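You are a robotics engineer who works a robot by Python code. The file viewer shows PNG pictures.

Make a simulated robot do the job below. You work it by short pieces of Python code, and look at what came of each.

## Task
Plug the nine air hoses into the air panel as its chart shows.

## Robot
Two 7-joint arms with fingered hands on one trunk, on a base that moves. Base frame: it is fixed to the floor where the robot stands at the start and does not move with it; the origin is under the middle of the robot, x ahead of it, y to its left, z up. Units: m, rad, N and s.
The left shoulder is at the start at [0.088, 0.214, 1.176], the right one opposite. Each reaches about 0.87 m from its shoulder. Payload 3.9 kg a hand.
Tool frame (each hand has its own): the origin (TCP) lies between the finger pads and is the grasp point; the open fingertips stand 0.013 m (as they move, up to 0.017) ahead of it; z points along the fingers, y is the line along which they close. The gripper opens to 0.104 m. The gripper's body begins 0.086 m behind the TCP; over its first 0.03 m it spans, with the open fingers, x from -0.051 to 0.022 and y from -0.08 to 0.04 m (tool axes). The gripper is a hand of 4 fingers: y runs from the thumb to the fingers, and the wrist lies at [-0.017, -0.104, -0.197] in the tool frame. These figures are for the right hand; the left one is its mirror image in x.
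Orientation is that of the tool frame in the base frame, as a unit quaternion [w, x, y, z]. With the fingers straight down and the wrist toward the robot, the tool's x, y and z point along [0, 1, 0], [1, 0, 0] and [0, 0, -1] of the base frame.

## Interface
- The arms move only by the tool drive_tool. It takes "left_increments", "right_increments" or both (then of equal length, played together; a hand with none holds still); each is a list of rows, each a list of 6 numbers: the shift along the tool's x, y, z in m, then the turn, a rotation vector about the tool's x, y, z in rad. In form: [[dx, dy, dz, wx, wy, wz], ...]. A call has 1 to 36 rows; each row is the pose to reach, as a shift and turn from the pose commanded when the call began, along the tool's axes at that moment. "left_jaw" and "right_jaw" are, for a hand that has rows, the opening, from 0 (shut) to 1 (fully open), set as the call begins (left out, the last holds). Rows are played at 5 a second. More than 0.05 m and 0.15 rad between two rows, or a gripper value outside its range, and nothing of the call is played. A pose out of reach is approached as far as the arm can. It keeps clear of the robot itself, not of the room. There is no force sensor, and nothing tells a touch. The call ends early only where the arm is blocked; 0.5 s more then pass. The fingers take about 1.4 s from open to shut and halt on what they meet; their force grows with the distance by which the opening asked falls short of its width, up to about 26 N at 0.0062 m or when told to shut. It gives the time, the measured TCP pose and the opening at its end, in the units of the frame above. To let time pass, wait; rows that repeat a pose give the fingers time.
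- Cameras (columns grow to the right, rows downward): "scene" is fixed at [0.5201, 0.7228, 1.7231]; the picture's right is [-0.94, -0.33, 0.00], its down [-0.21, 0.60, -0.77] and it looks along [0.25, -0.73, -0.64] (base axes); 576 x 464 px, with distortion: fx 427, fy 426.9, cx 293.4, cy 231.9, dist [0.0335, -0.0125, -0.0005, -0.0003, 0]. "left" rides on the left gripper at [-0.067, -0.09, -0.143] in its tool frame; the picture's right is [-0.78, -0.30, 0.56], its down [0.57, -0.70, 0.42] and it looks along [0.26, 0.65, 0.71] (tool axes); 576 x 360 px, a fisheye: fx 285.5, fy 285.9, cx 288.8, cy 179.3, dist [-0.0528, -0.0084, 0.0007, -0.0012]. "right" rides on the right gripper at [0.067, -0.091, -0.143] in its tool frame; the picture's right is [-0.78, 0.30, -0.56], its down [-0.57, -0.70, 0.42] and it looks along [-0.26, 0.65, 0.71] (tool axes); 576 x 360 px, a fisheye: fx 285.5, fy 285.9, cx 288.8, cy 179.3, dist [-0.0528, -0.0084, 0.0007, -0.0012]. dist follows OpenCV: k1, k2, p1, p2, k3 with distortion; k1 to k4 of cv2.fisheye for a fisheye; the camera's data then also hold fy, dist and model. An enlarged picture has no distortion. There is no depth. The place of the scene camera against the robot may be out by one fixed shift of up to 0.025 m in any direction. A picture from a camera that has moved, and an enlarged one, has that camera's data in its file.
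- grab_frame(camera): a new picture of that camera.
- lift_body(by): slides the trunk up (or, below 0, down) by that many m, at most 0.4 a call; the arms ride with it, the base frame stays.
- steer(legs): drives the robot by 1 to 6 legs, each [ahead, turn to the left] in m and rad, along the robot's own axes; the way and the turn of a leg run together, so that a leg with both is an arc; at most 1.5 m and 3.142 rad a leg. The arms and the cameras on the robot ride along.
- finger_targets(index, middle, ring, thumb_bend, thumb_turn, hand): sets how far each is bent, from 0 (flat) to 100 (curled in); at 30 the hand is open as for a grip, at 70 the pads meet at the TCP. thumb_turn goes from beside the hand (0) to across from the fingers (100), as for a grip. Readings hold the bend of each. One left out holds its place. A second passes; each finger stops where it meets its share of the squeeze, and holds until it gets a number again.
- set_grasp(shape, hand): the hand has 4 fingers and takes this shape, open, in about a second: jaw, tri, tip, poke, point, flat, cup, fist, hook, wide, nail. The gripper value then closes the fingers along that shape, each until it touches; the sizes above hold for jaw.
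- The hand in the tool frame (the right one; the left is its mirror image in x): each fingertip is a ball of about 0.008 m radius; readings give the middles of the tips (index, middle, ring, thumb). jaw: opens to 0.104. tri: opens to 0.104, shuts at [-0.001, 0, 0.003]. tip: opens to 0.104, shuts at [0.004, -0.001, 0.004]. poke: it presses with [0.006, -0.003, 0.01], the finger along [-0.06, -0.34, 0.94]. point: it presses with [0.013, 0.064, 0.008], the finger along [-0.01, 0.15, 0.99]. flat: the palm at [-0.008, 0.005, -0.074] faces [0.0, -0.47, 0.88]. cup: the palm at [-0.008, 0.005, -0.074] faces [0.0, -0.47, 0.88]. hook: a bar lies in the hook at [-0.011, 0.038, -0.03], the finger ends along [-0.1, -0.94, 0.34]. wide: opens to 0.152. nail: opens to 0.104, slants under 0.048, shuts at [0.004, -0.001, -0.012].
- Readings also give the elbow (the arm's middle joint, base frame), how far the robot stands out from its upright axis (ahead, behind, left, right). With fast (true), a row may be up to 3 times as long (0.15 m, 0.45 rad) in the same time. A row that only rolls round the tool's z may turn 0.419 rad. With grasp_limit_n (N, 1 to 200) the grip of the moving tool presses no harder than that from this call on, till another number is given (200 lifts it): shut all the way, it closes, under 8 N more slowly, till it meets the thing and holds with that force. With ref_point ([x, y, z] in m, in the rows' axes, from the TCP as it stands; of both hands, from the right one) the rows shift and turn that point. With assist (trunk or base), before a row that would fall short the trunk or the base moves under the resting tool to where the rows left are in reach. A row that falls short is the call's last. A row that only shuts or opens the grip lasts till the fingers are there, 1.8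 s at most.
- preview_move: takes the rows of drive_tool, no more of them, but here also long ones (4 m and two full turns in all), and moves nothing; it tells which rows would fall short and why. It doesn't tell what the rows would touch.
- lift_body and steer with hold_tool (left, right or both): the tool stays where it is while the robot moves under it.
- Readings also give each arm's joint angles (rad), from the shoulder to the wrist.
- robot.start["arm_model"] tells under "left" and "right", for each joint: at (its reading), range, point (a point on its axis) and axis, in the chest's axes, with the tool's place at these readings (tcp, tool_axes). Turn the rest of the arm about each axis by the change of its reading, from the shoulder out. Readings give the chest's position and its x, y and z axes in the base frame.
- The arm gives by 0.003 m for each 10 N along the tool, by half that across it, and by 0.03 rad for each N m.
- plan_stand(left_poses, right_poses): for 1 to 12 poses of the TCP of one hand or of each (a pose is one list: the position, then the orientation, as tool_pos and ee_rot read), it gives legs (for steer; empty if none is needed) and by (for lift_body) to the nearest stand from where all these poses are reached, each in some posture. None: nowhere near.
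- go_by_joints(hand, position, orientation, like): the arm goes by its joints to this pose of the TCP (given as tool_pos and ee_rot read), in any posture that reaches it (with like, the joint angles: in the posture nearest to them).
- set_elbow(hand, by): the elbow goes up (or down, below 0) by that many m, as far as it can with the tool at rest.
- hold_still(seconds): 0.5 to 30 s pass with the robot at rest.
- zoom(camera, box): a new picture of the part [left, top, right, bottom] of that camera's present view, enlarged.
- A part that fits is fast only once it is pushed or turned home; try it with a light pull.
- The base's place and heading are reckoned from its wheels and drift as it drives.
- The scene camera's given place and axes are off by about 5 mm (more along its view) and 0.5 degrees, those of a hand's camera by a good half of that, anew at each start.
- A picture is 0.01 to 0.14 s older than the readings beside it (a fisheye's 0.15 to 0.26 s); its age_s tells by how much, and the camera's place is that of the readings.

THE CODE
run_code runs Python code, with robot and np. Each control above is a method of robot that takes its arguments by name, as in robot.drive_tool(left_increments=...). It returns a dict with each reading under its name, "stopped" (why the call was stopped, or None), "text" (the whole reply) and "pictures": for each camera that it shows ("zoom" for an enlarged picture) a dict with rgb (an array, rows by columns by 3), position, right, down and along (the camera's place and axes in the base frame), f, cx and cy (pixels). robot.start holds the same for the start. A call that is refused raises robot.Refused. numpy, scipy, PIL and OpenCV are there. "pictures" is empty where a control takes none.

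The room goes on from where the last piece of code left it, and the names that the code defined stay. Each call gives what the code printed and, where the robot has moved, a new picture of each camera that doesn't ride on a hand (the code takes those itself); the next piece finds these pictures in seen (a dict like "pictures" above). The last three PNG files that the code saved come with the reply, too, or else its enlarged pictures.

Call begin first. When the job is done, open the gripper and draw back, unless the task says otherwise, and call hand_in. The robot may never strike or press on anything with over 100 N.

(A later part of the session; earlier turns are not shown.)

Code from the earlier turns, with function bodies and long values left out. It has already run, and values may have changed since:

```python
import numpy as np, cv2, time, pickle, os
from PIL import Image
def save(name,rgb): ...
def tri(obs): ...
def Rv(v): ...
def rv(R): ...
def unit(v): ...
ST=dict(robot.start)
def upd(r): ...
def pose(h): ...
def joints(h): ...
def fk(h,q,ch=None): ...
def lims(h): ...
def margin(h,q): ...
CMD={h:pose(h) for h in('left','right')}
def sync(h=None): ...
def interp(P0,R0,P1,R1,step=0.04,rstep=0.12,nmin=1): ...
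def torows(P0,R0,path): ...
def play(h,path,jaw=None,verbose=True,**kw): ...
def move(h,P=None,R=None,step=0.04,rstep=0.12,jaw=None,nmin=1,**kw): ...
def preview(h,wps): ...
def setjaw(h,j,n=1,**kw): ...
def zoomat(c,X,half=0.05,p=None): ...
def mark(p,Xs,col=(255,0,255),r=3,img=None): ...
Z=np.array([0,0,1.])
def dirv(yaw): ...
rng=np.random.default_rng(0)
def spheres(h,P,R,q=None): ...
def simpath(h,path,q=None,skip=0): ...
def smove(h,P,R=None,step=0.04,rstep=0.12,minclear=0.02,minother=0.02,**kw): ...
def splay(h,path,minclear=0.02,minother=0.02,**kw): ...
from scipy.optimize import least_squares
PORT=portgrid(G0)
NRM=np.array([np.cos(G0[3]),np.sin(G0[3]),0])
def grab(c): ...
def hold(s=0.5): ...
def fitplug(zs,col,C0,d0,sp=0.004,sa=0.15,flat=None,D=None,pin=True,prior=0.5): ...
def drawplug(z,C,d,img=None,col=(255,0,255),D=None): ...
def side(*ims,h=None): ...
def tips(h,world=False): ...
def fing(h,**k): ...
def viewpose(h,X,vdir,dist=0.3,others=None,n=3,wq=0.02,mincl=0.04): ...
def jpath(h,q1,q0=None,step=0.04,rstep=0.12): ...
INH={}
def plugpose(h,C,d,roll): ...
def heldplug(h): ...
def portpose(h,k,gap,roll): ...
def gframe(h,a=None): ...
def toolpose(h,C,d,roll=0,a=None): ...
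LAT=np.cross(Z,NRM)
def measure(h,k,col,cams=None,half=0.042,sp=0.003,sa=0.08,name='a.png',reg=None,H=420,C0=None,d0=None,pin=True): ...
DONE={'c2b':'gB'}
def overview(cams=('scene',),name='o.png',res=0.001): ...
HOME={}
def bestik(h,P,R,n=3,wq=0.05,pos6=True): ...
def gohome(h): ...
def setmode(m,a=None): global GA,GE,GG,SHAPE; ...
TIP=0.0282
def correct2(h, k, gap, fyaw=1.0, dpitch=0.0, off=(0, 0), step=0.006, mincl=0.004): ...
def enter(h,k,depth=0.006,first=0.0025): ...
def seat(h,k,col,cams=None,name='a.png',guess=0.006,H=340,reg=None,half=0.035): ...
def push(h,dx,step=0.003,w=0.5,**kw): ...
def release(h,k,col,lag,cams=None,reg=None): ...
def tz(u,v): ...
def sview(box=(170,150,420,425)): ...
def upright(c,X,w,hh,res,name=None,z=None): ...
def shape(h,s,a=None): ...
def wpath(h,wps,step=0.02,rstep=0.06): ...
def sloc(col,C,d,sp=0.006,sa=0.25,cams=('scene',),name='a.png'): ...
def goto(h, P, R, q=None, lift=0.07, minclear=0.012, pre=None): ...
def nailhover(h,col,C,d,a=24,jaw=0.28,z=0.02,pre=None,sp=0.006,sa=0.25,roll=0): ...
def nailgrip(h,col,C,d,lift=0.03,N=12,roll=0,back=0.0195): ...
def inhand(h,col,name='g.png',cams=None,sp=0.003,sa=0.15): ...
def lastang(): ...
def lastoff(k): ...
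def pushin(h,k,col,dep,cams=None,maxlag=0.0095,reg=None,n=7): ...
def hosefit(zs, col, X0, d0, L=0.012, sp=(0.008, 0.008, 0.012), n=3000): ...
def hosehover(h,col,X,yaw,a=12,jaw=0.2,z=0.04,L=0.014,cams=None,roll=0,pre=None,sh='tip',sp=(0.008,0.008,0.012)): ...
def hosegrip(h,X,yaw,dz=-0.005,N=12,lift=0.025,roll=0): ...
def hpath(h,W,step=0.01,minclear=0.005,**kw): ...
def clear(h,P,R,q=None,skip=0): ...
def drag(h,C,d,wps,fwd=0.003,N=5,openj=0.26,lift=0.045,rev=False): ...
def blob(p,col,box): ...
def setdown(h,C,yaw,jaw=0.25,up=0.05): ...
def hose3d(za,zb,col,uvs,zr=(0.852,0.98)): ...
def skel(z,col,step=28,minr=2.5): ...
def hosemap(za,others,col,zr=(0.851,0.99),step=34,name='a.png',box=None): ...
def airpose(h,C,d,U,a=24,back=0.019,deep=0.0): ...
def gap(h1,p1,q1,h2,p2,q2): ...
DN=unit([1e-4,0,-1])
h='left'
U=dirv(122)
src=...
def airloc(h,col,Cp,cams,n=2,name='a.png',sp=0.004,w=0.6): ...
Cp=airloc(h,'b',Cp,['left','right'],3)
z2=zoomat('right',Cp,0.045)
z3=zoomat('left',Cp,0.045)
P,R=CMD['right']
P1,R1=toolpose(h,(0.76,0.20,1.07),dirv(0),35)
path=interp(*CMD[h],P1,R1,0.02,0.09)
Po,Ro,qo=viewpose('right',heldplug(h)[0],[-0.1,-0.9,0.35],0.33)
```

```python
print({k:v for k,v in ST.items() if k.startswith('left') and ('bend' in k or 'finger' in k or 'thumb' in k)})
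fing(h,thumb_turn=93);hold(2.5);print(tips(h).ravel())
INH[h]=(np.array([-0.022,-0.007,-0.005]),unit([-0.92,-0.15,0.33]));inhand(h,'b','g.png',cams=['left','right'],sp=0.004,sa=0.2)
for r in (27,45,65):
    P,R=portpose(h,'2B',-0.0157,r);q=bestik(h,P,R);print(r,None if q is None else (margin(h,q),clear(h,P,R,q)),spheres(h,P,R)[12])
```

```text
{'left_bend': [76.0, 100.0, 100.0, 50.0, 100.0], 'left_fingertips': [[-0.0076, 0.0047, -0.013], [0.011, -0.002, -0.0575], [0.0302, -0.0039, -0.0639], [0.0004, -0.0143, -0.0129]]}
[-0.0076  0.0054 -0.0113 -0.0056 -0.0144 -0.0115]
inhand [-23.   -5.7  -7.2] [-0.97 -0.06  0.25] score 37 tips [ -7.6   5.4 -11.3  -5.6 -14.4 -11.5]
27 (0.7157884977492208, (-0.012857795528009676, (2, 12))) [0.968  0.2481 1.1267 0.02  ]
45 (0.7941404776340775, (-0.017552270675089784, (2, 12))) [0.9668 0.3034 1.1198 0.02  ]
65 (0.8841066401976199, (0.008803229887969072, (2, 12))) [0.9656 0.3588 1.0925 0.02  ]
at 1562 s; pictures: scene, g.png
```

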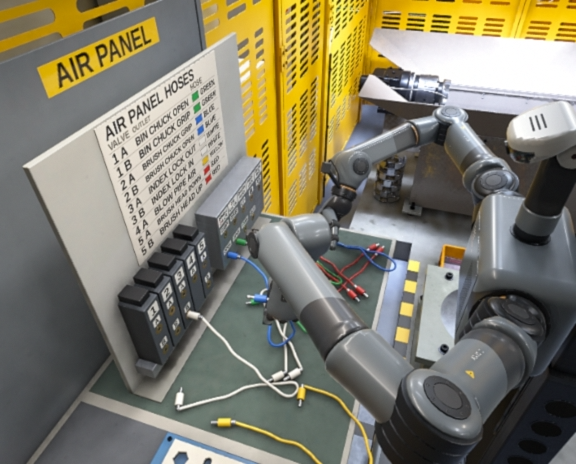

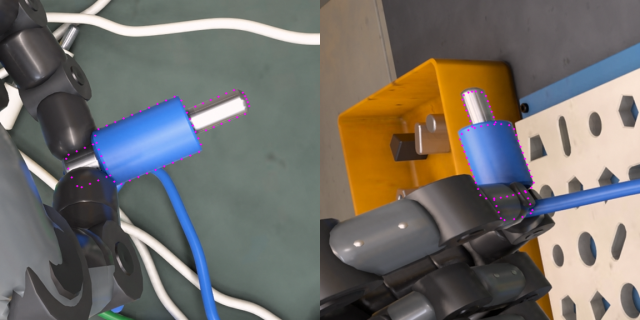

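```python
fing(h,thumb_turn=90);hold(2.5);print(tips(h).ravel())
INH[h]=(np.array([-0.025,-0.003,-0.006]),unit([-0.97,0.08,0.25]));inhand(h,'b','g.png',cams=['left','right'],sp=0.004,sa=0.2)
for r in (25,45,68):
    P,R=portpose(h,'2B',-0.0157,r);q=bestik(h,P,R);print(r,None if q is None else (margin(h,q),clear(h,P,R,q)),spheres(h,P,R)[12])
```

```text
[-0.0082  0.003  -0.0121 -0.0152 -0.0146 -0.0133]
inhand [-25.5   4.   -6.5] [-0.83  0.47  0.3 ] score 35 tips [ -8.2   3.  -12.1 -15.2 -14.6 -13.3]
25 (1.0040449432890821, (0.0045726814415336745, (2, 2))) [0.8982 0.2506 1.1243 0.02  ]
45 (1.051603037811548, (0.0045726814415336745, (2, 2))) [0.8969 0.3107 1.1143 0.02  ]
68 (1.155789500594523, (0.0045726814415335635, (2, 2))) [0.8956 0.3707 1.0783 0.02  ]
at 1565 s; pictures: scene, g.png
```

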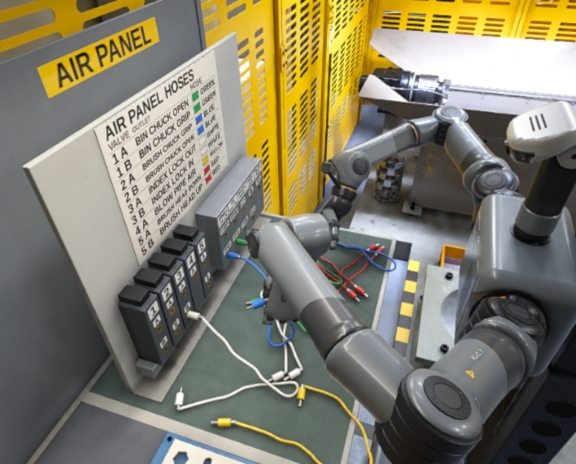

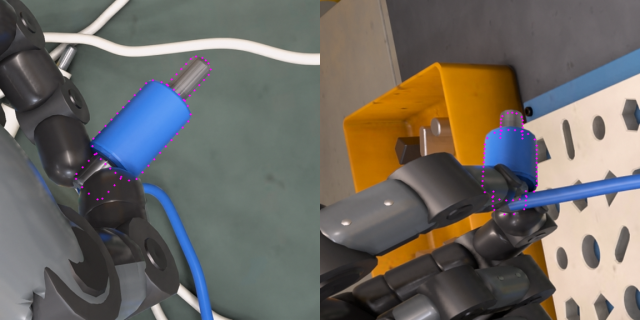

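```python
for tt in (93,95,97):
    fing(h,thumb_turn=tt);hold(1.5);print(tt,tips(h).ravel())
    if tips(h)[1][0]>-0.0125: break
INH[h]=(np.array([-0.026,0.0,-0.006]),unit([-0.92,0.25,0.28]));inhand(h,'b','g.png',cams=['left','right'],sp=0.004,sa=0.2)
for r in (25,45):
    P,R=portpose(h,'2B',-0.0157,r);q=bestik(h,P,R);print(r,None if q is None else (margin(h,q),clear(h,P,R,q)),spheres(h,P,R)[12])
```

```text
93 [-0.0082  0.003  -0.0121 -0.01   -0.015  -0.0122]
inhand [-25.4  -1.4  -7.8] [-0.96  0.2   0.21] score 33 tips [ -8.2   3.  -12.1 -10.  -15.  -12.2]
25 (0.8119530053956268, (0.005615589200580837, (2, 12))) [0.9463 0.2444 1.1283 0.02  ]
45 (0.974797136179824, (0.004252146075852486, (2, 12))) [0.9449 0.3063 1.1205 0.02  ]
at 1567 s; pictures: scene, g.png
```

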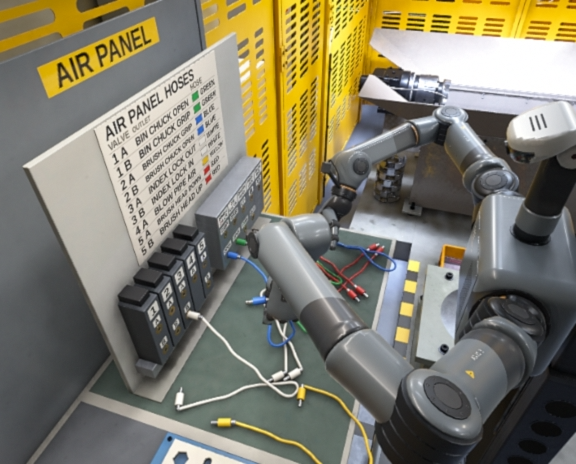

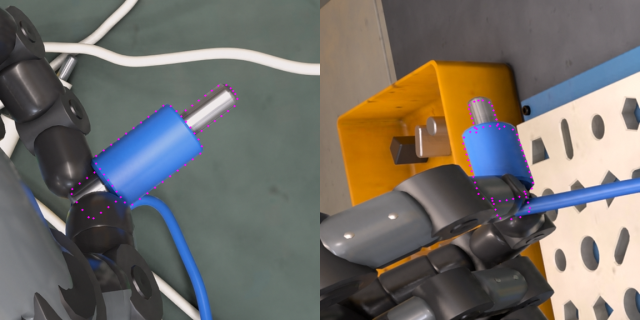

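```python
src='''
def toport(h,k,col,roll=27,up=0.0,vdir=None,via=None,dist=0.32,gapm=0.015,reg=None):
    o='left' if h=='right' else 'right';dd=Rv(-LAT*np.radians(up))@NRM
    P,R=plugpose(h,PORT[k]-NRM*gapm-dd*TIP,dd,roll);W=(via or [])+[(P-NRM*0.045+Z*0.012,R),(P,R)]
    path=wpath(h,W,0.02,0.08);q=simpath(h,path)['q']
    Po,Ro,qo=viewpose(o,PORT[k],vdir or [-0.42,-0.8 if h=='left' else 0.8,0.42],dist,others=spheres(h,P,R,q))
    if not splay(h,path,minclear=0.008,minother=0.015): return False
    if not splay(o,jpath(o,qo),minclear=0.015,minother=0.012): return False
    hold();measure(h,k,col,sp=0.004,sa=0.12,reg=reg);return True
'''
open('/workdir/lib36.py','w').write(src);exec(src)
k='2B';print(toport(h,k,'b',25,3))
```

```text
view right cost 0.000 dir [-0.42 -0.8   0.42] dist 0.32 q [ 1.    0.74 -1.03  1.68 -1.1   0.65 -0.83] P [0.769 0.161 1.035]
 reg left [1.1 0.3 0.4] q 0.61; reg right [1.1 0.3 1.7] q 0.54;
 tip gap 16.1 left -1.0 up -2.3 | yaw -1.3 pitch 6.0 | score 45 | inhand [-25.1  -1.2  -6.4] [-0.97  0.15  0.17] w 0.0047
True
at 1573 s; pictures: scene, a.png
```

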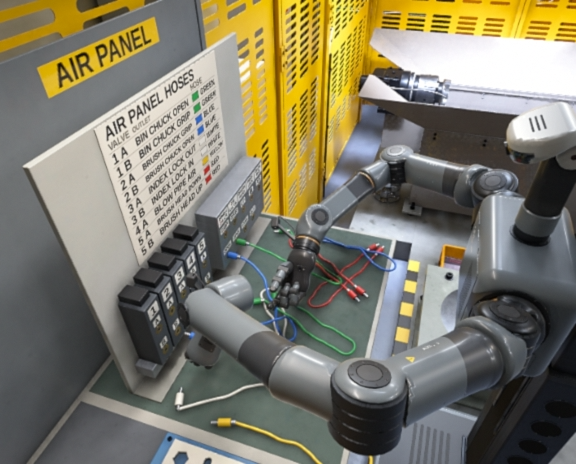

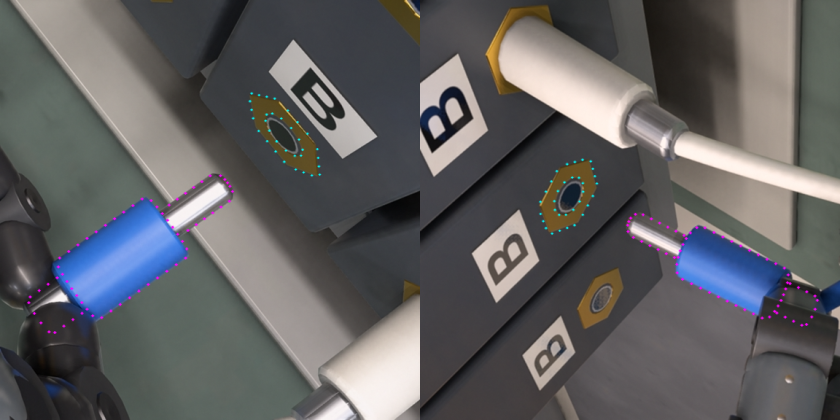

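```python
correct2(h,k,0.008,dpitch=0.5);hold();measure(h,k,'b',name=None)
correct2(h,k,0.003,fyaw=0);hold();measure(h,k,'b',H=340)
```

```text
clear 0.035 (2, 12) home 0.011 (2, 2)
 reg left [-0.6 -0.1 -0.2] q 0.60; reg right [0.9 0.4 1.7] q 0.55;
 tip gap 7.4 left -1.2 up -0.0 | yaw -0.6 pitch 5.7 | score 43 | inhand [-25.9  -0.6  -6. ] [-0.97  0.14  0.17] w 0.0047
 clear 0.031 (2, 12) home 0.012 (2, 2)
 reg left [-0.5  0.9 -0.1] q 0.55; reg right [0.9 0.3 1.6] q 0.48;
 tip gap 3.3 left 0.1 up -0.3 | yaw -0.6 pitch 5.9 | score 42 | inhand [-25.8  -0.5  -7.1] [-0.98  0.14  0.17] w 0.0047
at 1576 s; pictures: scene, a.png
```

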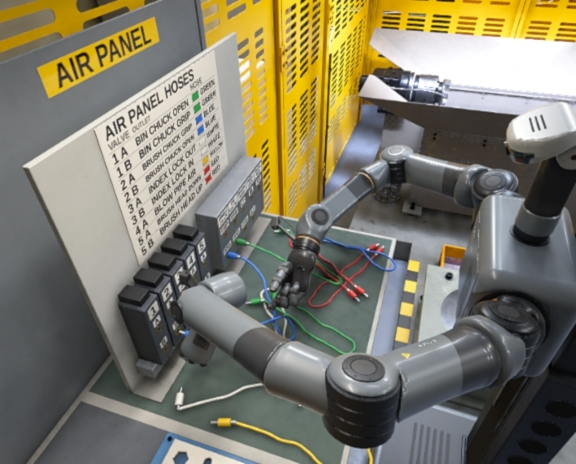

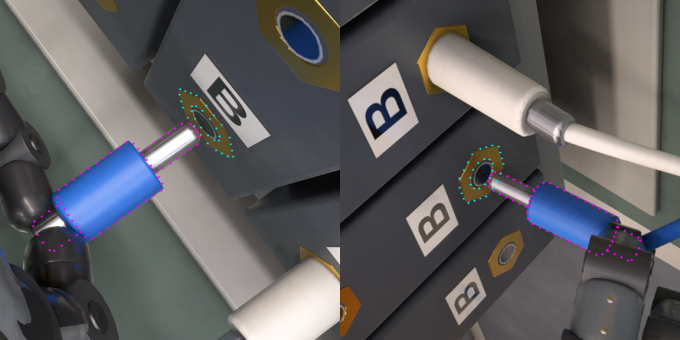

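```python
enter(h,k);dep=seat(h,k,'b')[0]
if dep>0.003: dep,lag=pushin(h,k,'b',dep,n=4)
print(clear(h,*pose(h),joints(h)))
```

```text
entered; lag 3.1 lat 0.4 up -3.2 [ -7.9   4.7 -12.   -8.6 -14.7 -12.2]
 depth 4.6 of 15.7 | left -0.1 up -0.7 | yaw -0.8 pitch 0.9 | score 28
push 0.005 lag 1.8 lat 0.3 up -3.9 [ -7.9   4.7 -12.   -8.6 -14.7 -12.2]
 depth 9.4 of 15.7 | left -0.2 up -0.5 | yaw -1.2 pitch 0.8 | score 28
push 0.005 lag 6.0 lat -0.9 up -2.3 [ -7.6   3.9 -12.6 -11.7 -15.8 -12.7]
 depth 11.5 of 15.7 | left -0.1 up 0.6 | yaw 0.8 pitch -0.7 | score 31
push 0.005 lag 6.9 lat -2.6 up -1.9 [ -7.6   3.9 -12.6 -12.8 -15.5 -12.3]
 depth 15.5 of 15.7 | left -0.6 up 0.8 | yaw 0.6 pitch -0.2 | score 29
(0.01371379279134378, (2, 2))
at 1583 s; pictures: scene, a.png
```

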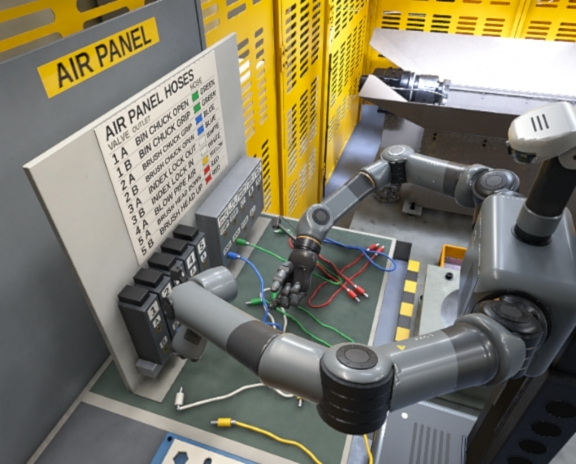

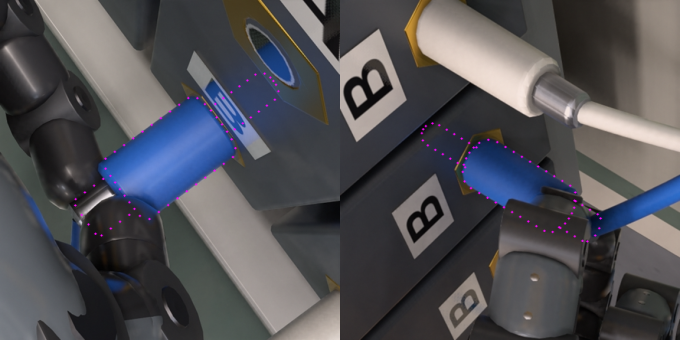

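```python
lag=push(h,0.0015);seat(h,k,'b',name=None,guess=0.0157)
r=release(h,k,'b',lag);DONE[k]='bB'
def bothhome():
    for hh in ('left','right'):
        P,R=CMD[hh]
        if np.linalg.norm(P-HOME[hh][0])>0.05:
            if P[0]>0.78 or P[2]<1.0: smove(hh,P+[-0.06 if P[0]>0.78 else 0,0,max(0.03,1.04-P[2])],R,minclear=0.005,minother=0.01)
            print(gohome(hh),end=' ')
    hold()
bothhome();overview()
```

```text
!! short left 0.0089 0.005 []
push 0.0015 lag 8.2 lat -2.6 up -2.1 [ -7.6   3.9 -12.6 -12.6 -15.9 -11.6]
 depth 15.5 of 15.7 | left -0.6 up 0.8 | yaw 0.5 pitch 0.0 | score 28
push -0.011227012494348543 lag -0.9 lat -1.4 up -1.9 [ -7.6   3.9 -12.6 -15.  -14.8 -11.7]
 depth 15.0 of 15.7 | left -1.0 up 0.7 | yaw 0.1 pitch -0.9 | score 27
 depth 14.9 of 15.7 | left -2.1 up 1.3 | yaw -1.2 pitch 1.3 | score 33
True True
at 1597 s; pictures: scene, s.png, o.png
```

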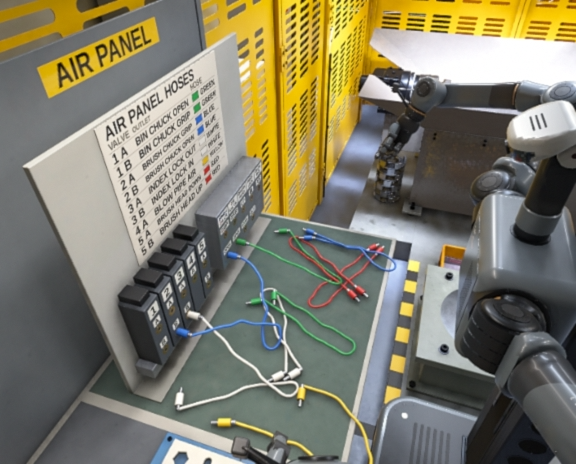

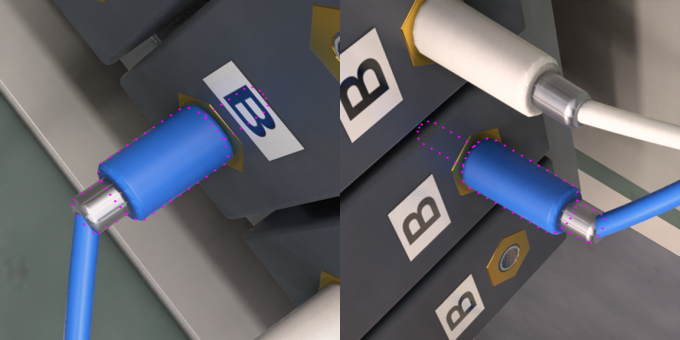

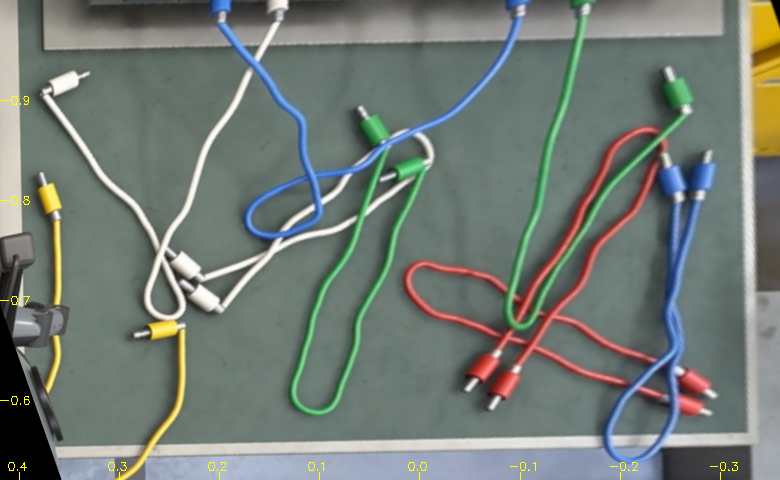

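```python
X0=(PORT['2B']+PORT['3B'])/2-NRM*0.01
Po,Ro,qo=viewpose('left',X0,[-0.1,0.85,0.5],0.22,mincl=0.02);print(splay('left',jpath('left',qo),minclear=0.012));hold()
z=zoomat('left',X0,0.035);save('a.png',z['rgb'])
```

```text
view left cost 0.001 dir [-0.1   0.86  0.5 ] dist 0.22 q [ 0.92  1.26 -1.01  1.19 -0.32  1.25 -0.92] P [0.924 0.235 1.059]
True
at 1602 s; pictures: scene, a.png
```

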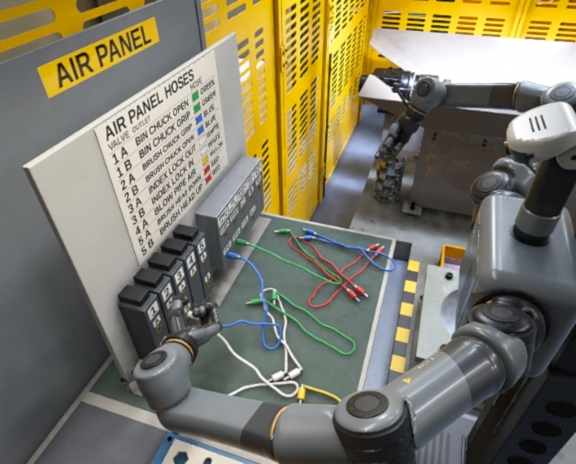

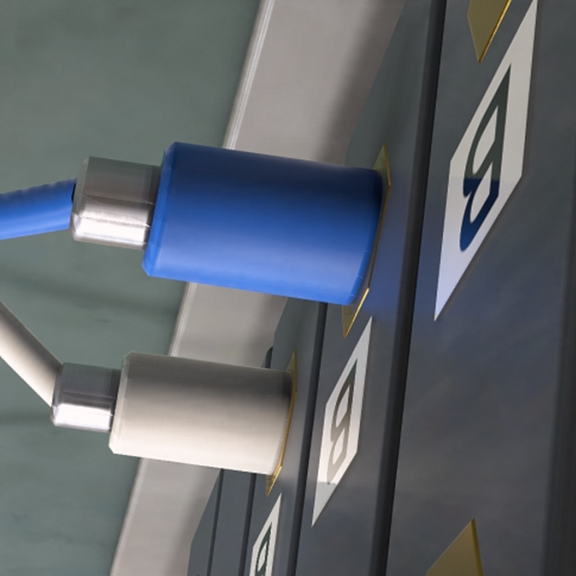

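```python
bothhome()
X0=np.array([0.69,-0.25,0.87]);Po,Ro,qo=viewpose('right',X0,[0.0,-0.75,0.65],0.33);print(splay('right',jpath('right',qo),minclear=0.015));hold()
zr=zoomat('right',X0,0.17);zs=zoomat('scene',X0,0.15)
HM=hosemap(zr,[zs],'b',(0.851,0.90),step=32);save('b.png',zs['rgb'])
```

```text
True view right cost 0.000 dir [-0.   -0.76  0.65] dist 0.33 q [ 0.94  2.19 -1.55  1.83 -0.66  1.16 -2.02] P [ 0.63  -0.407  0.942]
True
0(823,-280,859) 1(786,-269,862) 2(702,-248,861) 3(747,-256,860) 4(-1194,3600,851) 5(-5451,12930,851) 6(626,-244,864) 7(549,-227,863)
at 1609 s; pictures: scene, a.png, b.png
```

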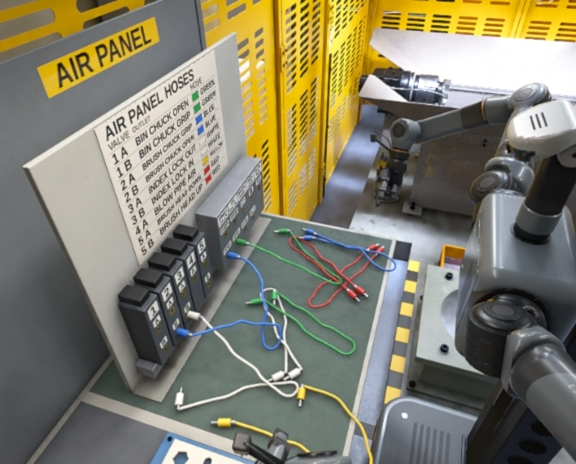

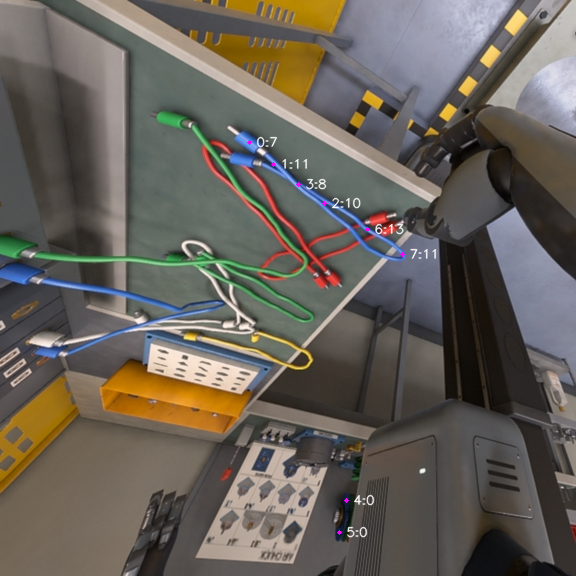

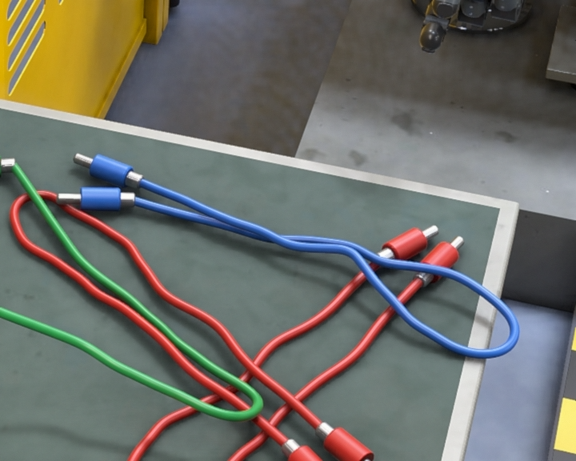

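```python
X0=np.array([0.585,-0.21,0.87]);zr=zoomat('right',X0,0.065);zs=zoomat('scene',X0,0.07)
HM=hosemap(zs,[zr],'b',(0.851,0.91),step=45)
```

```text
0(677,-242,868) 1(664,-252,861) 2(611,-245,866) 3(540,-219,859) 4(588,-245,867) 5(635,-235,876) 6(541,-204,854) 7(554,-194,853) 8(569,-192,854) 9(609,-205,863) 10(591,-197,858) 11(549,-228,862) 12(633,-236,856) 13(574,-242,866) 14(561,-236,864)
at 1609 s; pictures: a.png
```

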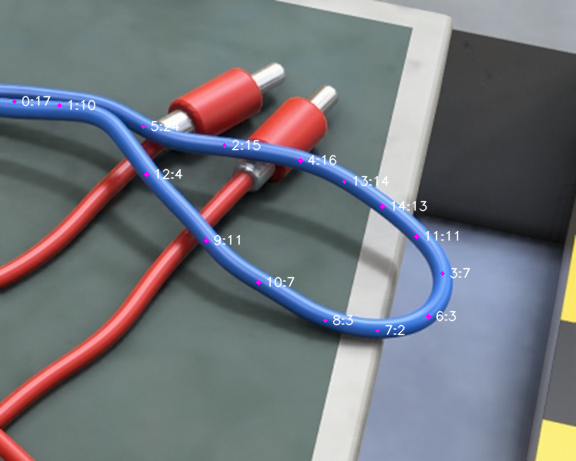

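```python
h='right';P,R=CMD[h];move(h,P+Z*0.08,R)
X,d=hosehover(h,'b',(0.568,-0.2395,0.866),-24,z=0.04,cams=['right'],L=0.01,sp=(0.004,0.004,0.0005))
if X is not None:
    hosegrip(h,(X[0],X[1],0.866),-24,dz=-0.0055,lift=0.025)
    T=tips(h,True).mean(0);save('g.png',side(zoomat(h,T,0.05)['rgb'],zoomat('scene',T,0.08)['rgb'],h=340))
```

```text
hose [ 0.5689 -0.2375  0.8657] (-27.0, 19.3) score 1.6
tips [ 6.8  5.2  4.8 -0.2 -7.5  4.1]
at 1623 s; pictures: scene, a.png, g.png
```

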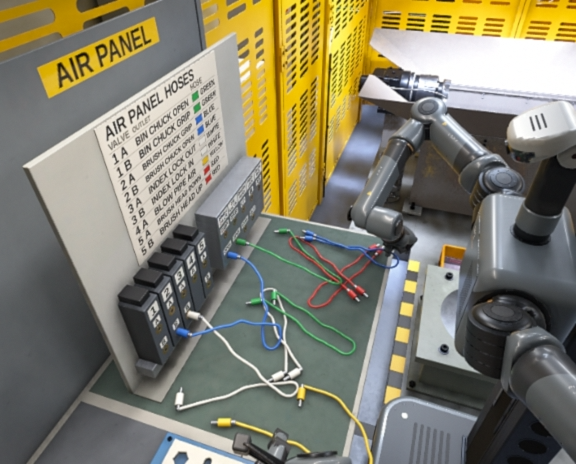

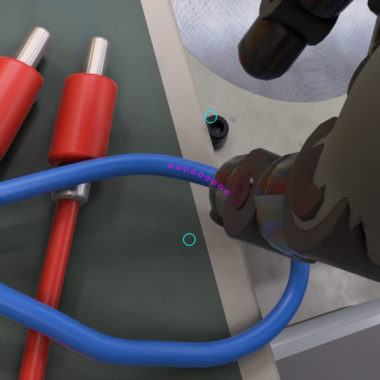

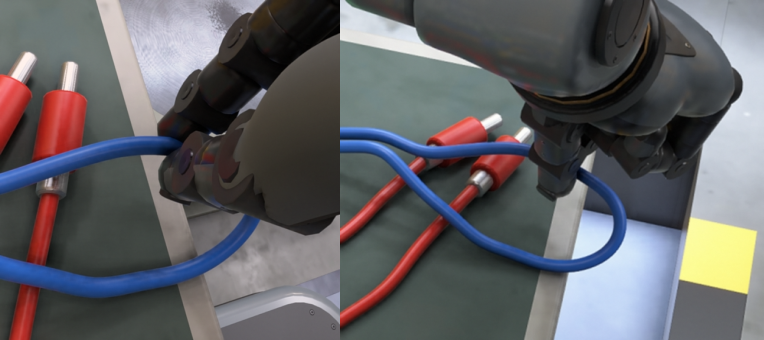

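```python
ok=hpath(h,[((0.60,-0.23,0.98),-20,10),((0.66,-0.22,1.10),-10,25),((0.71,-0.20,1.20),5,42),((0.70,-0.13,1.30),40,58),((0.69,0.0,1.33),85,60)],0.008);hold(4)
zs=zoomat('scene',(0.70,0.05,1.15),0.25);save('s.png',zs['rgb']);save('r.png',grab('right')['rgb'])
```

```text
!! short right 0.0363 0.208 ['right hand out of reach, approached as far as the arm can']
moved False
at 1645 s; pictures: scene, s.png, r.png
```

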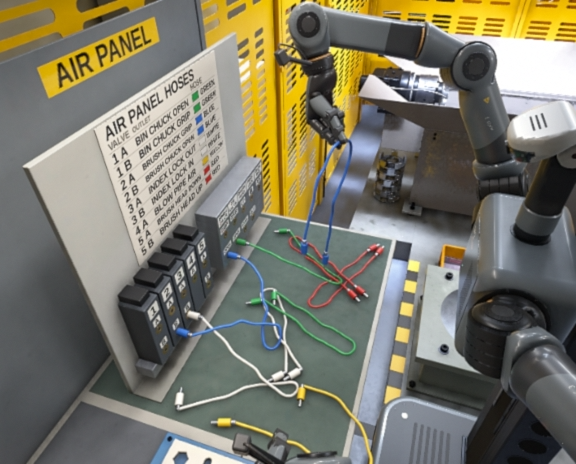

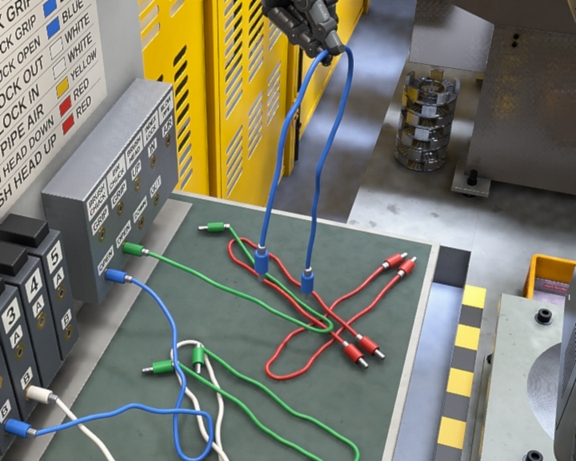

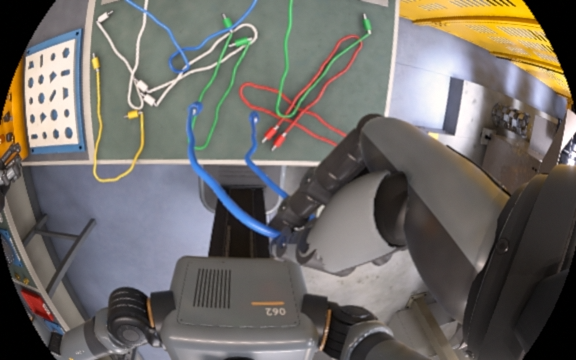

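```python
src='''
def splay(h,path,minclear=0.02,minother=0.02,**kw):
    sub=path if len(path)<=30 else [path[i] for i in np.unique(np.linspace(0,len(path)-1,30).round().astype(int))]
    s=simpath(h,sub)
    if s['clear'][0]<minclear or s['other']<minother: print('NOT MOVED',s);return False
    sub=[p for i,p in enumerate(sub) if all(np.linalg.norm(rv(CMD[h][1].T@x[1]))<2.95 for x in sub[:i+1])]
    t=preview(h,sub)['text']
    if not t.startswith('every row'): print('NOT MOVED',t[:420],s);return False
    return play(h,path,**kw)
def play(h,path,jaw=None,verbose=True,**kw):
    i=0;r=None
    while i<len(path):
        P0,R0=CMD[h];ch=[]
        for P,R in path[i:i+36]:
            if np.linalg.norm(rv(R0.T@R))>2.8: break
            ch.append((P,R))
        a={h+'_increments':torows(P0,R0,ch)}
        if jaw is not None and i==0: a[h+'_jaw']=float(jaw)
        a.update(kw);r=upd(robot.drive_tool(**a));i+=len(ch)
        CMD[h]=ch[-1];p,T=pose(h);sh=[k for k in r if 'short' in k or 'reach' in k]
        e=np.linalg.norm(p-ch[-1][0]);er=np.linalg.norm(rv(T.T@ch[-1][1]))
        if r.get('stopped') or e>0.008 or er>0.08:
            print('!! short',h,round(e,4),round(er,3),sh);(sync(h) if r.get('stopped') or sh else None);return False
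    return True
'''
open('/workdir/lib37.py','w').write(src);exec(src)
sync('right');print(preview('right',[CMD['right']])['text'],tips('right',True),joints('right'))
for i in range(3):
    ps=zoomat('scene',(0.70,0.05,1.15),0.25);pr=grab('right')
    print(blob(ps,'b',(240,235,285,295)),blob(ps,'b',(288,255,330,310)),blob(pr,'b',(180,90,215,116)),blob(pr,'b',(240,100,270,130)))
print(tri([(ps,blob(ps,'b',(240,235,285,295))),(pr,(195,107))]),tri([(ps,blob(ps,'b',(288,255,330,310))),(pr,(254,117))]))
```

```text
every row is in reach
right fingertips at the last pose, as now bent (base frame): [[0.694, -0.032, 1.316], [0.726, -0.071, 1.356], [0.719, -0.089, 1.364], [0.686, -0.034, 1.327]] [[ 0.694  -0.0315  1.3157]
 [ 0.6856 -0.0326  1.3267]] [ 2.676  0.737 -2.564  1.082 -0.084  2.011 -2.157]
(np.int64(260), np.int64(264)) (np.int64(305), np.int64(286)) (np.int64(196), np.int64(105)) (np.int64(252), np.int64(116))
(np.int64(259), np.int64(264)) (np.int64(298), np.int64(284)) (np.int64(197), np.int64(105)) (np.int64(252), np.int64(116))
(np.int64(259), np.int64(264)) (np.int64(298), np.int64(284)) (np.int64(197), np.int64(105)) (np.int64(252), np.int64(116))
(array([0.7307, 0.0595, 1.0988]), [0.00035599172182939855, 0.00035599172182934716]) (array([ 0.7019, -0.021 ,  1.0061]), [0.0023776716641828, 0.0023776716641831356])
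at 1649 s; pictures: scene, 2492_zoom.png, 2495_zoom.png, 2498_zoom.png
```

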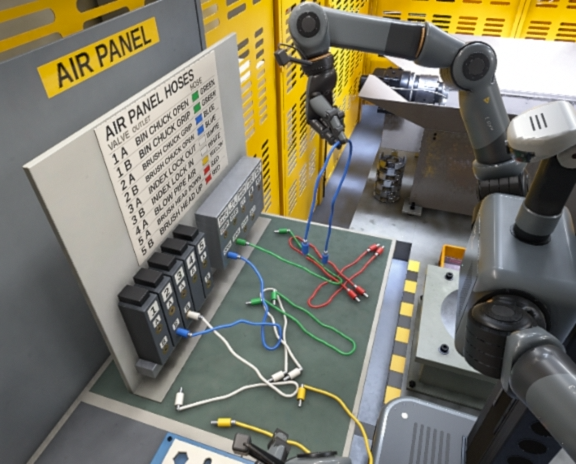

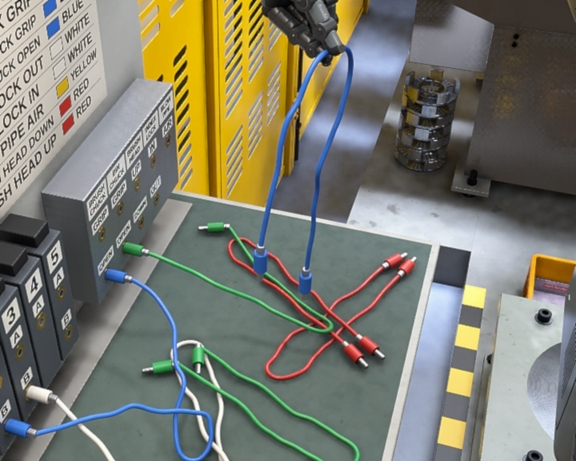

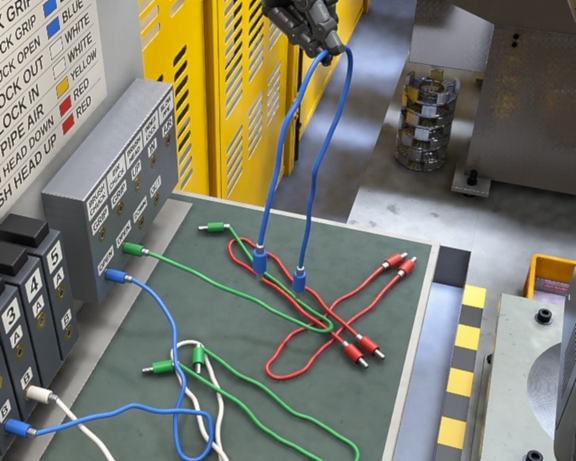

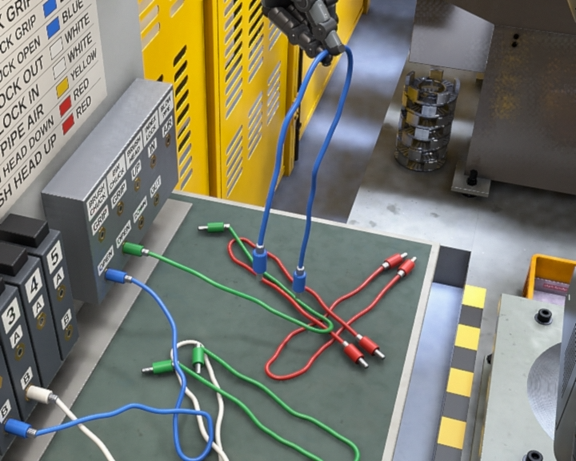

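```python
src='''
AIR={}
def airnear(h,col,Cp,yU,a=22,cams=None,far=0.11,el=0,n=2,sp=0.004,mincl=0.012):
    o='left' if h=='right' else 'right';shape(h,'nail',a);setjaw(h,0.30);U=dirv(yU);dd=-Z
    if el: dd=-Z*np.cos(np.radians(el))+U*np.sin(np.radians(el))
    P,R=airpose(h,Cp,dd,U,a,back=0.021);q=bestik(h,P+U*far,R)
    if q is None: print('no ik');return None
    path=jpath(h,q);path+=interp(*path[-1],P+U*0.028,R,0.02)
    if not splay(h,path,minclear=mincl,minother=0.012): return None
    hold();AIR.update(U=U,a=a,dd=dd);return airloc(h,col,Cp,cams or [h,o],n,sp=sp)
def airgrab(h,col,Cp,back=0.021,deep=0.0,cams=None):
    o='left' if h=='right' else 'right';U=AIR['U'];P,R=airpose(h,Cp,AIR['dd'],U,AIR['a'],back=back,deep=deep)
    move(h,P+U*0.02,R,step=0.008);move(h,P,R,step=0.008);hold();z3=zoomat(h,Cp,0.045);z2=zoomat((cams or [h,o])[1],Cp,0.045)
    setjaw(h,0.0,grasp_limit_n=12);hold();sx=1 if h=='right' else -1
    INH[h]=(np.array([sx*0.021,-0.007,-0.004]),unit([sx*0.92,-0.12,0.33]));print('w',ST[h+'_gripper_width'])
    s=inhand(h,col,'g.png',cams=[h],sp=0.003,sa=0.2);g=np.array(Image.open('g.png'));save('g.png',side(z3['rgb'],z2['rgb'],g,zoomat((cams or [h,o])[1],Cp,0.045)['rgb'],h=280));return s
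'''
open('/workdir/lib38.py','w').write(src);exec(src)
h='left';Cp=airnear(h,'b',np.array([0.7307,0.0595,1.0988]),112,a=20,n=3)
```

```text
plug [0.7298 0.0618 1.1083] [-0.02  0.01 -1.  ] 38 in tool [-6.6 -2.4 16.8]
 plug [0.7305 0.0609 1.1081] [-0.02  0.   -1.  ] 37 in tool [-6.1 -3.2 17.1]
 plug [0.7303 0.0611 1.1081] [-0.02 -0.   -1.  ] 37 in tool [-6.2 -3.1 16.8]
at 1659 s; pictures: scene, a.png
```

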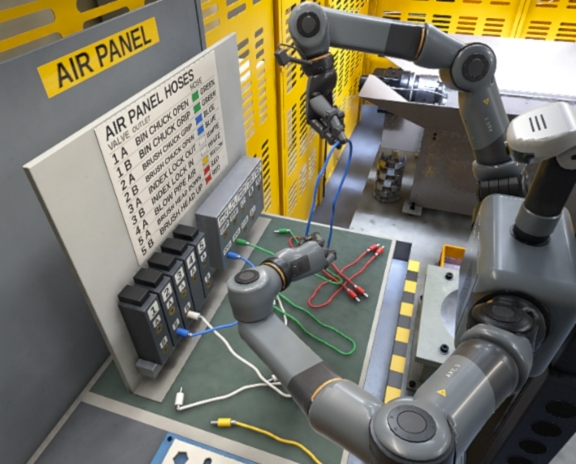

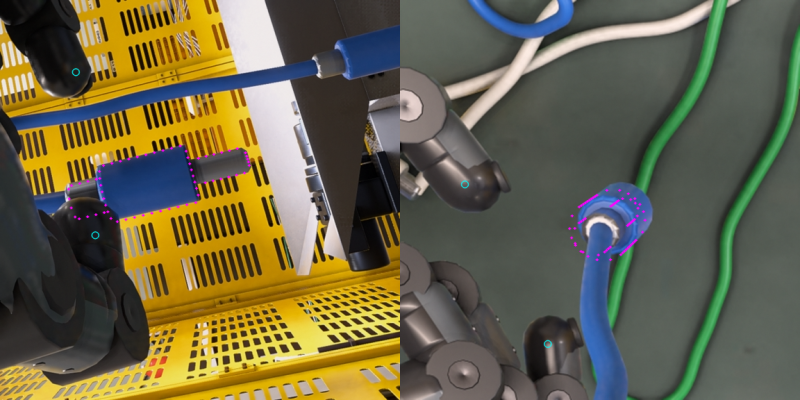

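```python
s=airgrab(h,'b',Cp,deep=0.0005)
```

```text
w 0.0014
inhand [-17.4  -6.2  -1.3] [-0.9  -0.4   0.17] score 46 tips [ -7.7   4.8 -11.3  -0.4 -14.4 -12.6]
at 1664 s; pictures: scene, g.png
```

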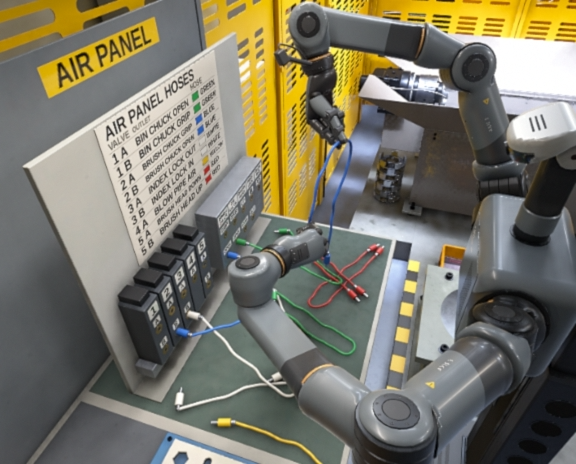

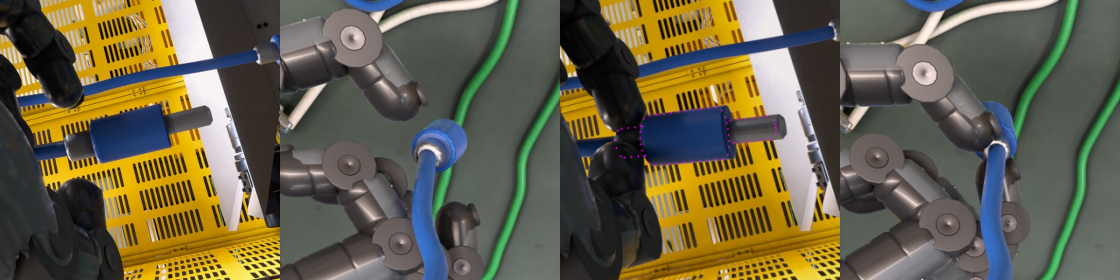

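```python
src='''
def pinchpt(h): return tips(h,True).mean(0)
def freepose(h,X,q0=None,upz=-0.1,dz=-0.3,marg=0.35,n=3,wq=0.03,others=None,dirs=None):
    lo,hi=lims(h);lo=lo+marg;hi=hi-marg;lo[5]=max(lo[5],0.5);q0=joints(h) if q0 is None else q0;g=tips(h).mean(0);_,u,up=gframe(h,15);X=np.array(X,float)
    o='left' if h=='right' else 'right';B_=spheres(o,*pose(o),joints(o)) if others is None else others
    def res(q):
        P,R,pts,axs=fk(h,q);W=spheres(h,P,R);od=(np.linalg.norm(W[:,None,:3]-B_[None,:,:3],axis=2)-W[:,None,3]-B_[None,:,3]).min()
        return np.r_[(P+R@g-X)*20,2*max(0,upz-(R@up)[2]),2*max(0,dz-(R@u)[2]),20*max(0,0.04-od),20*max(0,0.03-clear(h,P,R,q,2)[0]),wq*(q-q0),np.zeros(3) if dirs is None else 0.5*(R@u-dirs)]
    best=None
    for i in range(n):
        st=np.clip(q0+(rng.normal(0,0.4,7) if i else 0),lo+0.01,hi-0.01);r=least_squares(res,st,bounds=(lo,hi),max_nfev=40)
        if best is None or r.cost<best.cost: best=r
        if best.cost<0.002: break
    q=best.x;P,R=fk(h,q)[:2];return P+(X-(P+R@g)),R,q
def freemove(h,Xs,step=0.01,**kw):
    q=joints(h);W=[]
    for X in Xs:
        P,R,q=freepose(h,X,q,**kw);W.append((P,R))
    g=tips(h).mean(0);path=[];cur=CMD[h]
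    for w in W:
        seg=interp(cur[0]+cur[1]@g,cur[1],w[0]+w[1]@g,w[1],step,0.07);path+=[(p-r@g,r) for p,r in seg];cur=w
    ok=splay(h,path,minclear=0.005,minother=0.012);print('freemove',h,ok,'u',(W[-1][1]@gframe(h,15)[1]).round(2),'up',(W[-1][1]@gframe(h,15)[2]).round(2));return ok
'''
open('/workdir/lib39.py','w').write(src);exec(src)
fing('left',thumb_turn=93.5);hold(1.5);print(tips('left').ravel())
ok=freemove('left',[(0.72,0.11,1.14),(0.70,0.14,1.24)],dz=-0.2)
if ok: ok=freemove('right',[(0.65,-0.01,1.25),(0.635,0.02,1.175)],upz=0.3,dz=-0.5)
hold(1);save('s.png',zoomat('scene',(0.68,0.05,1.05),0.25)['rgb']);save('r.png',grab('right')['rgb'])
```

```text
[-0.0077  0.0048 -0.0113 -0.0081 -0.0135 -0.013 ]
freemove left True u [-0.96  0.18 -0.2 ] up [0.12 0.95 0.3 ]
freemove right True u [-0.11  0.99  0.02] up [0.84 0.08 0.53]
at 1679 s; pictures: scene, s.png, r.png
```

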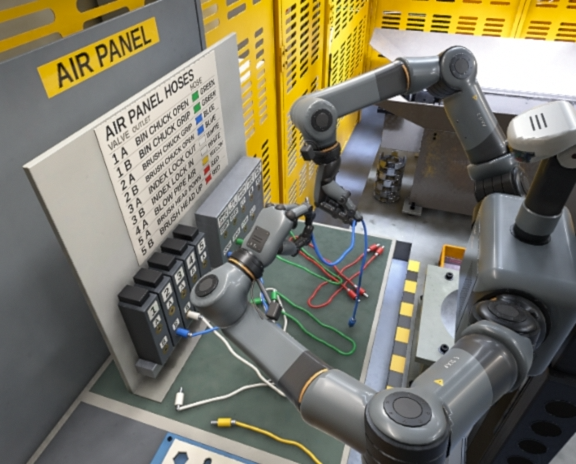

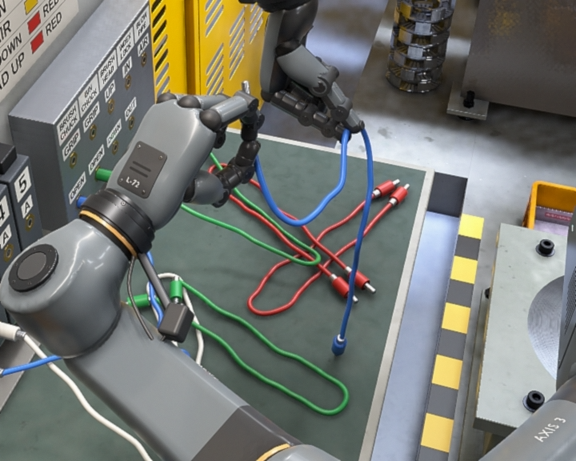

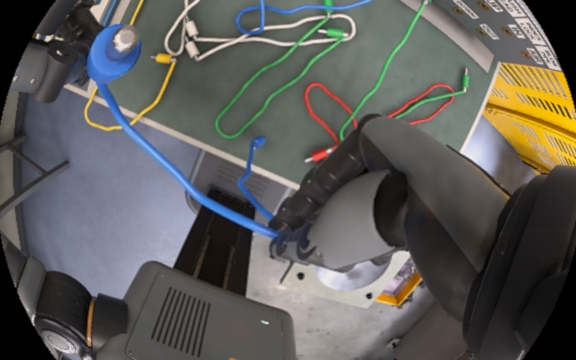

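```python
X=pinchpt('left');print(X,tips('left').ravel(),pose('left')[1].round(2));save('a.png',side(zoomat('left',X,0.05)['rgb'],zoomat('right',X,0.05)['rgb'],zoomat('scene',X,0.06)['rgb'],h=360))
```

```text
[0.6995 0.1436 1.2398] [-0.0079  0.003  -0.0137 -0.0111 -0.0097 -0.0149] [[ 0.93 -0.06 -0.37]
 [-0.37 -0.32 -0.87]
 [-0.07  0.95 -0.32]]
at 1680 s; pictures: a.png
```

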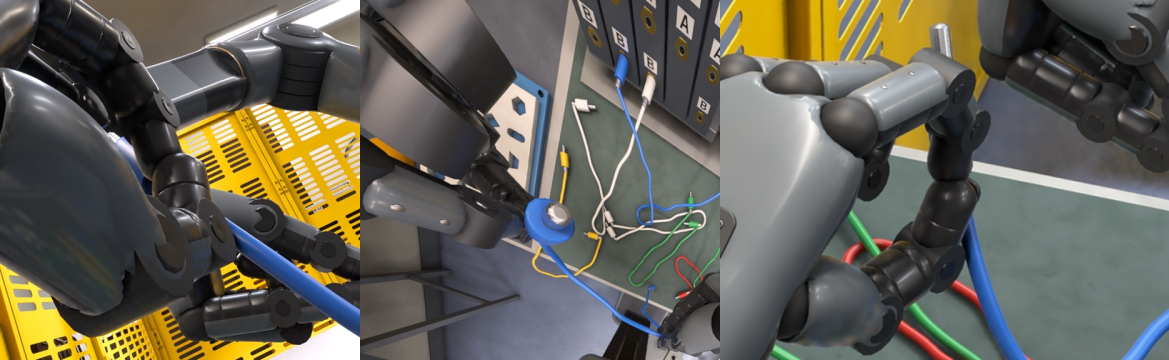

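```python
setmode('tip',12);P,R=toolpose('right',(0.68,-0.03,1.30),dirv(65),62);print(smove('right',P,R,step=0.01,rstep=0.06))
setmode('nail',20);P,R=CMD['left'];print(smove('left',P+[0.02,-0.06,-0.11],R,step=0.01))
setjaw('left',0.45);hold();P,R=CMD['left'];print(smove('left',P-R[:,2]*0.09,R,step=0.01));hold(5)
zs=zoomat('scene',(0.70,0.05,1.15),0.25);save('s.png',side(zs['rgb'],grab('right')['rgb'],h=360))
```

```text
True
True
True
at 1697 s; pictures: scene, s.png
```

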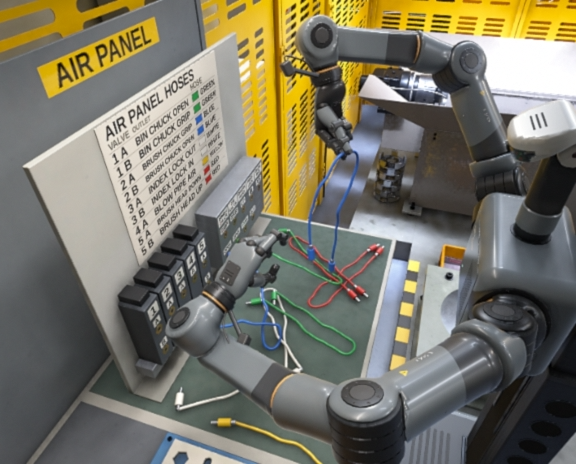

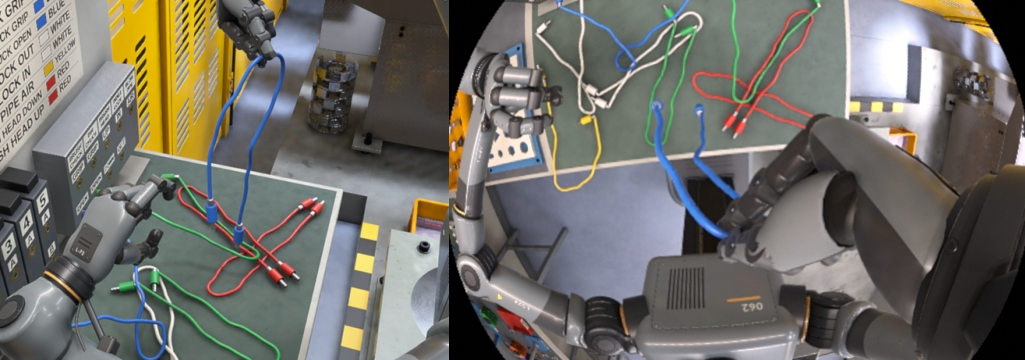

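```python
ps=zoomat('scene',(0.70,0.05,1.15),0.25);pr=grab('right');Cp,e=tri([(ps,blob(ps,'b',(250,250,290,300))),(pr,(208,105))]);print(Cp,e)
P,R=CMD['left'];smove('left',P+[0,0.05,0],R)
Cp=airnear('left','b',Cp,112,a=22,n=3,sp=0.006)
```

```text
[0.7219 0.0446 1.0747] [0.0014114729983525452, 0.001411472998352632]
 plug [0.7223 0.044  1.0808] [-0.16  0.17 -0.97] 51 in tool [-7.4 -2.8 20.6]
 plug [0.7227 0.044  1.0808] [-0.16  0.17 -0.97] 51 in tool [-7.2 -2.9 20.8]
 plug [0.7225 0.0439 1.0808] [-0.16  0.17 -0.97] 50 in tool [-7.2 -2.9 20.9]
at 1709 s; pictures: scene, a.png
```

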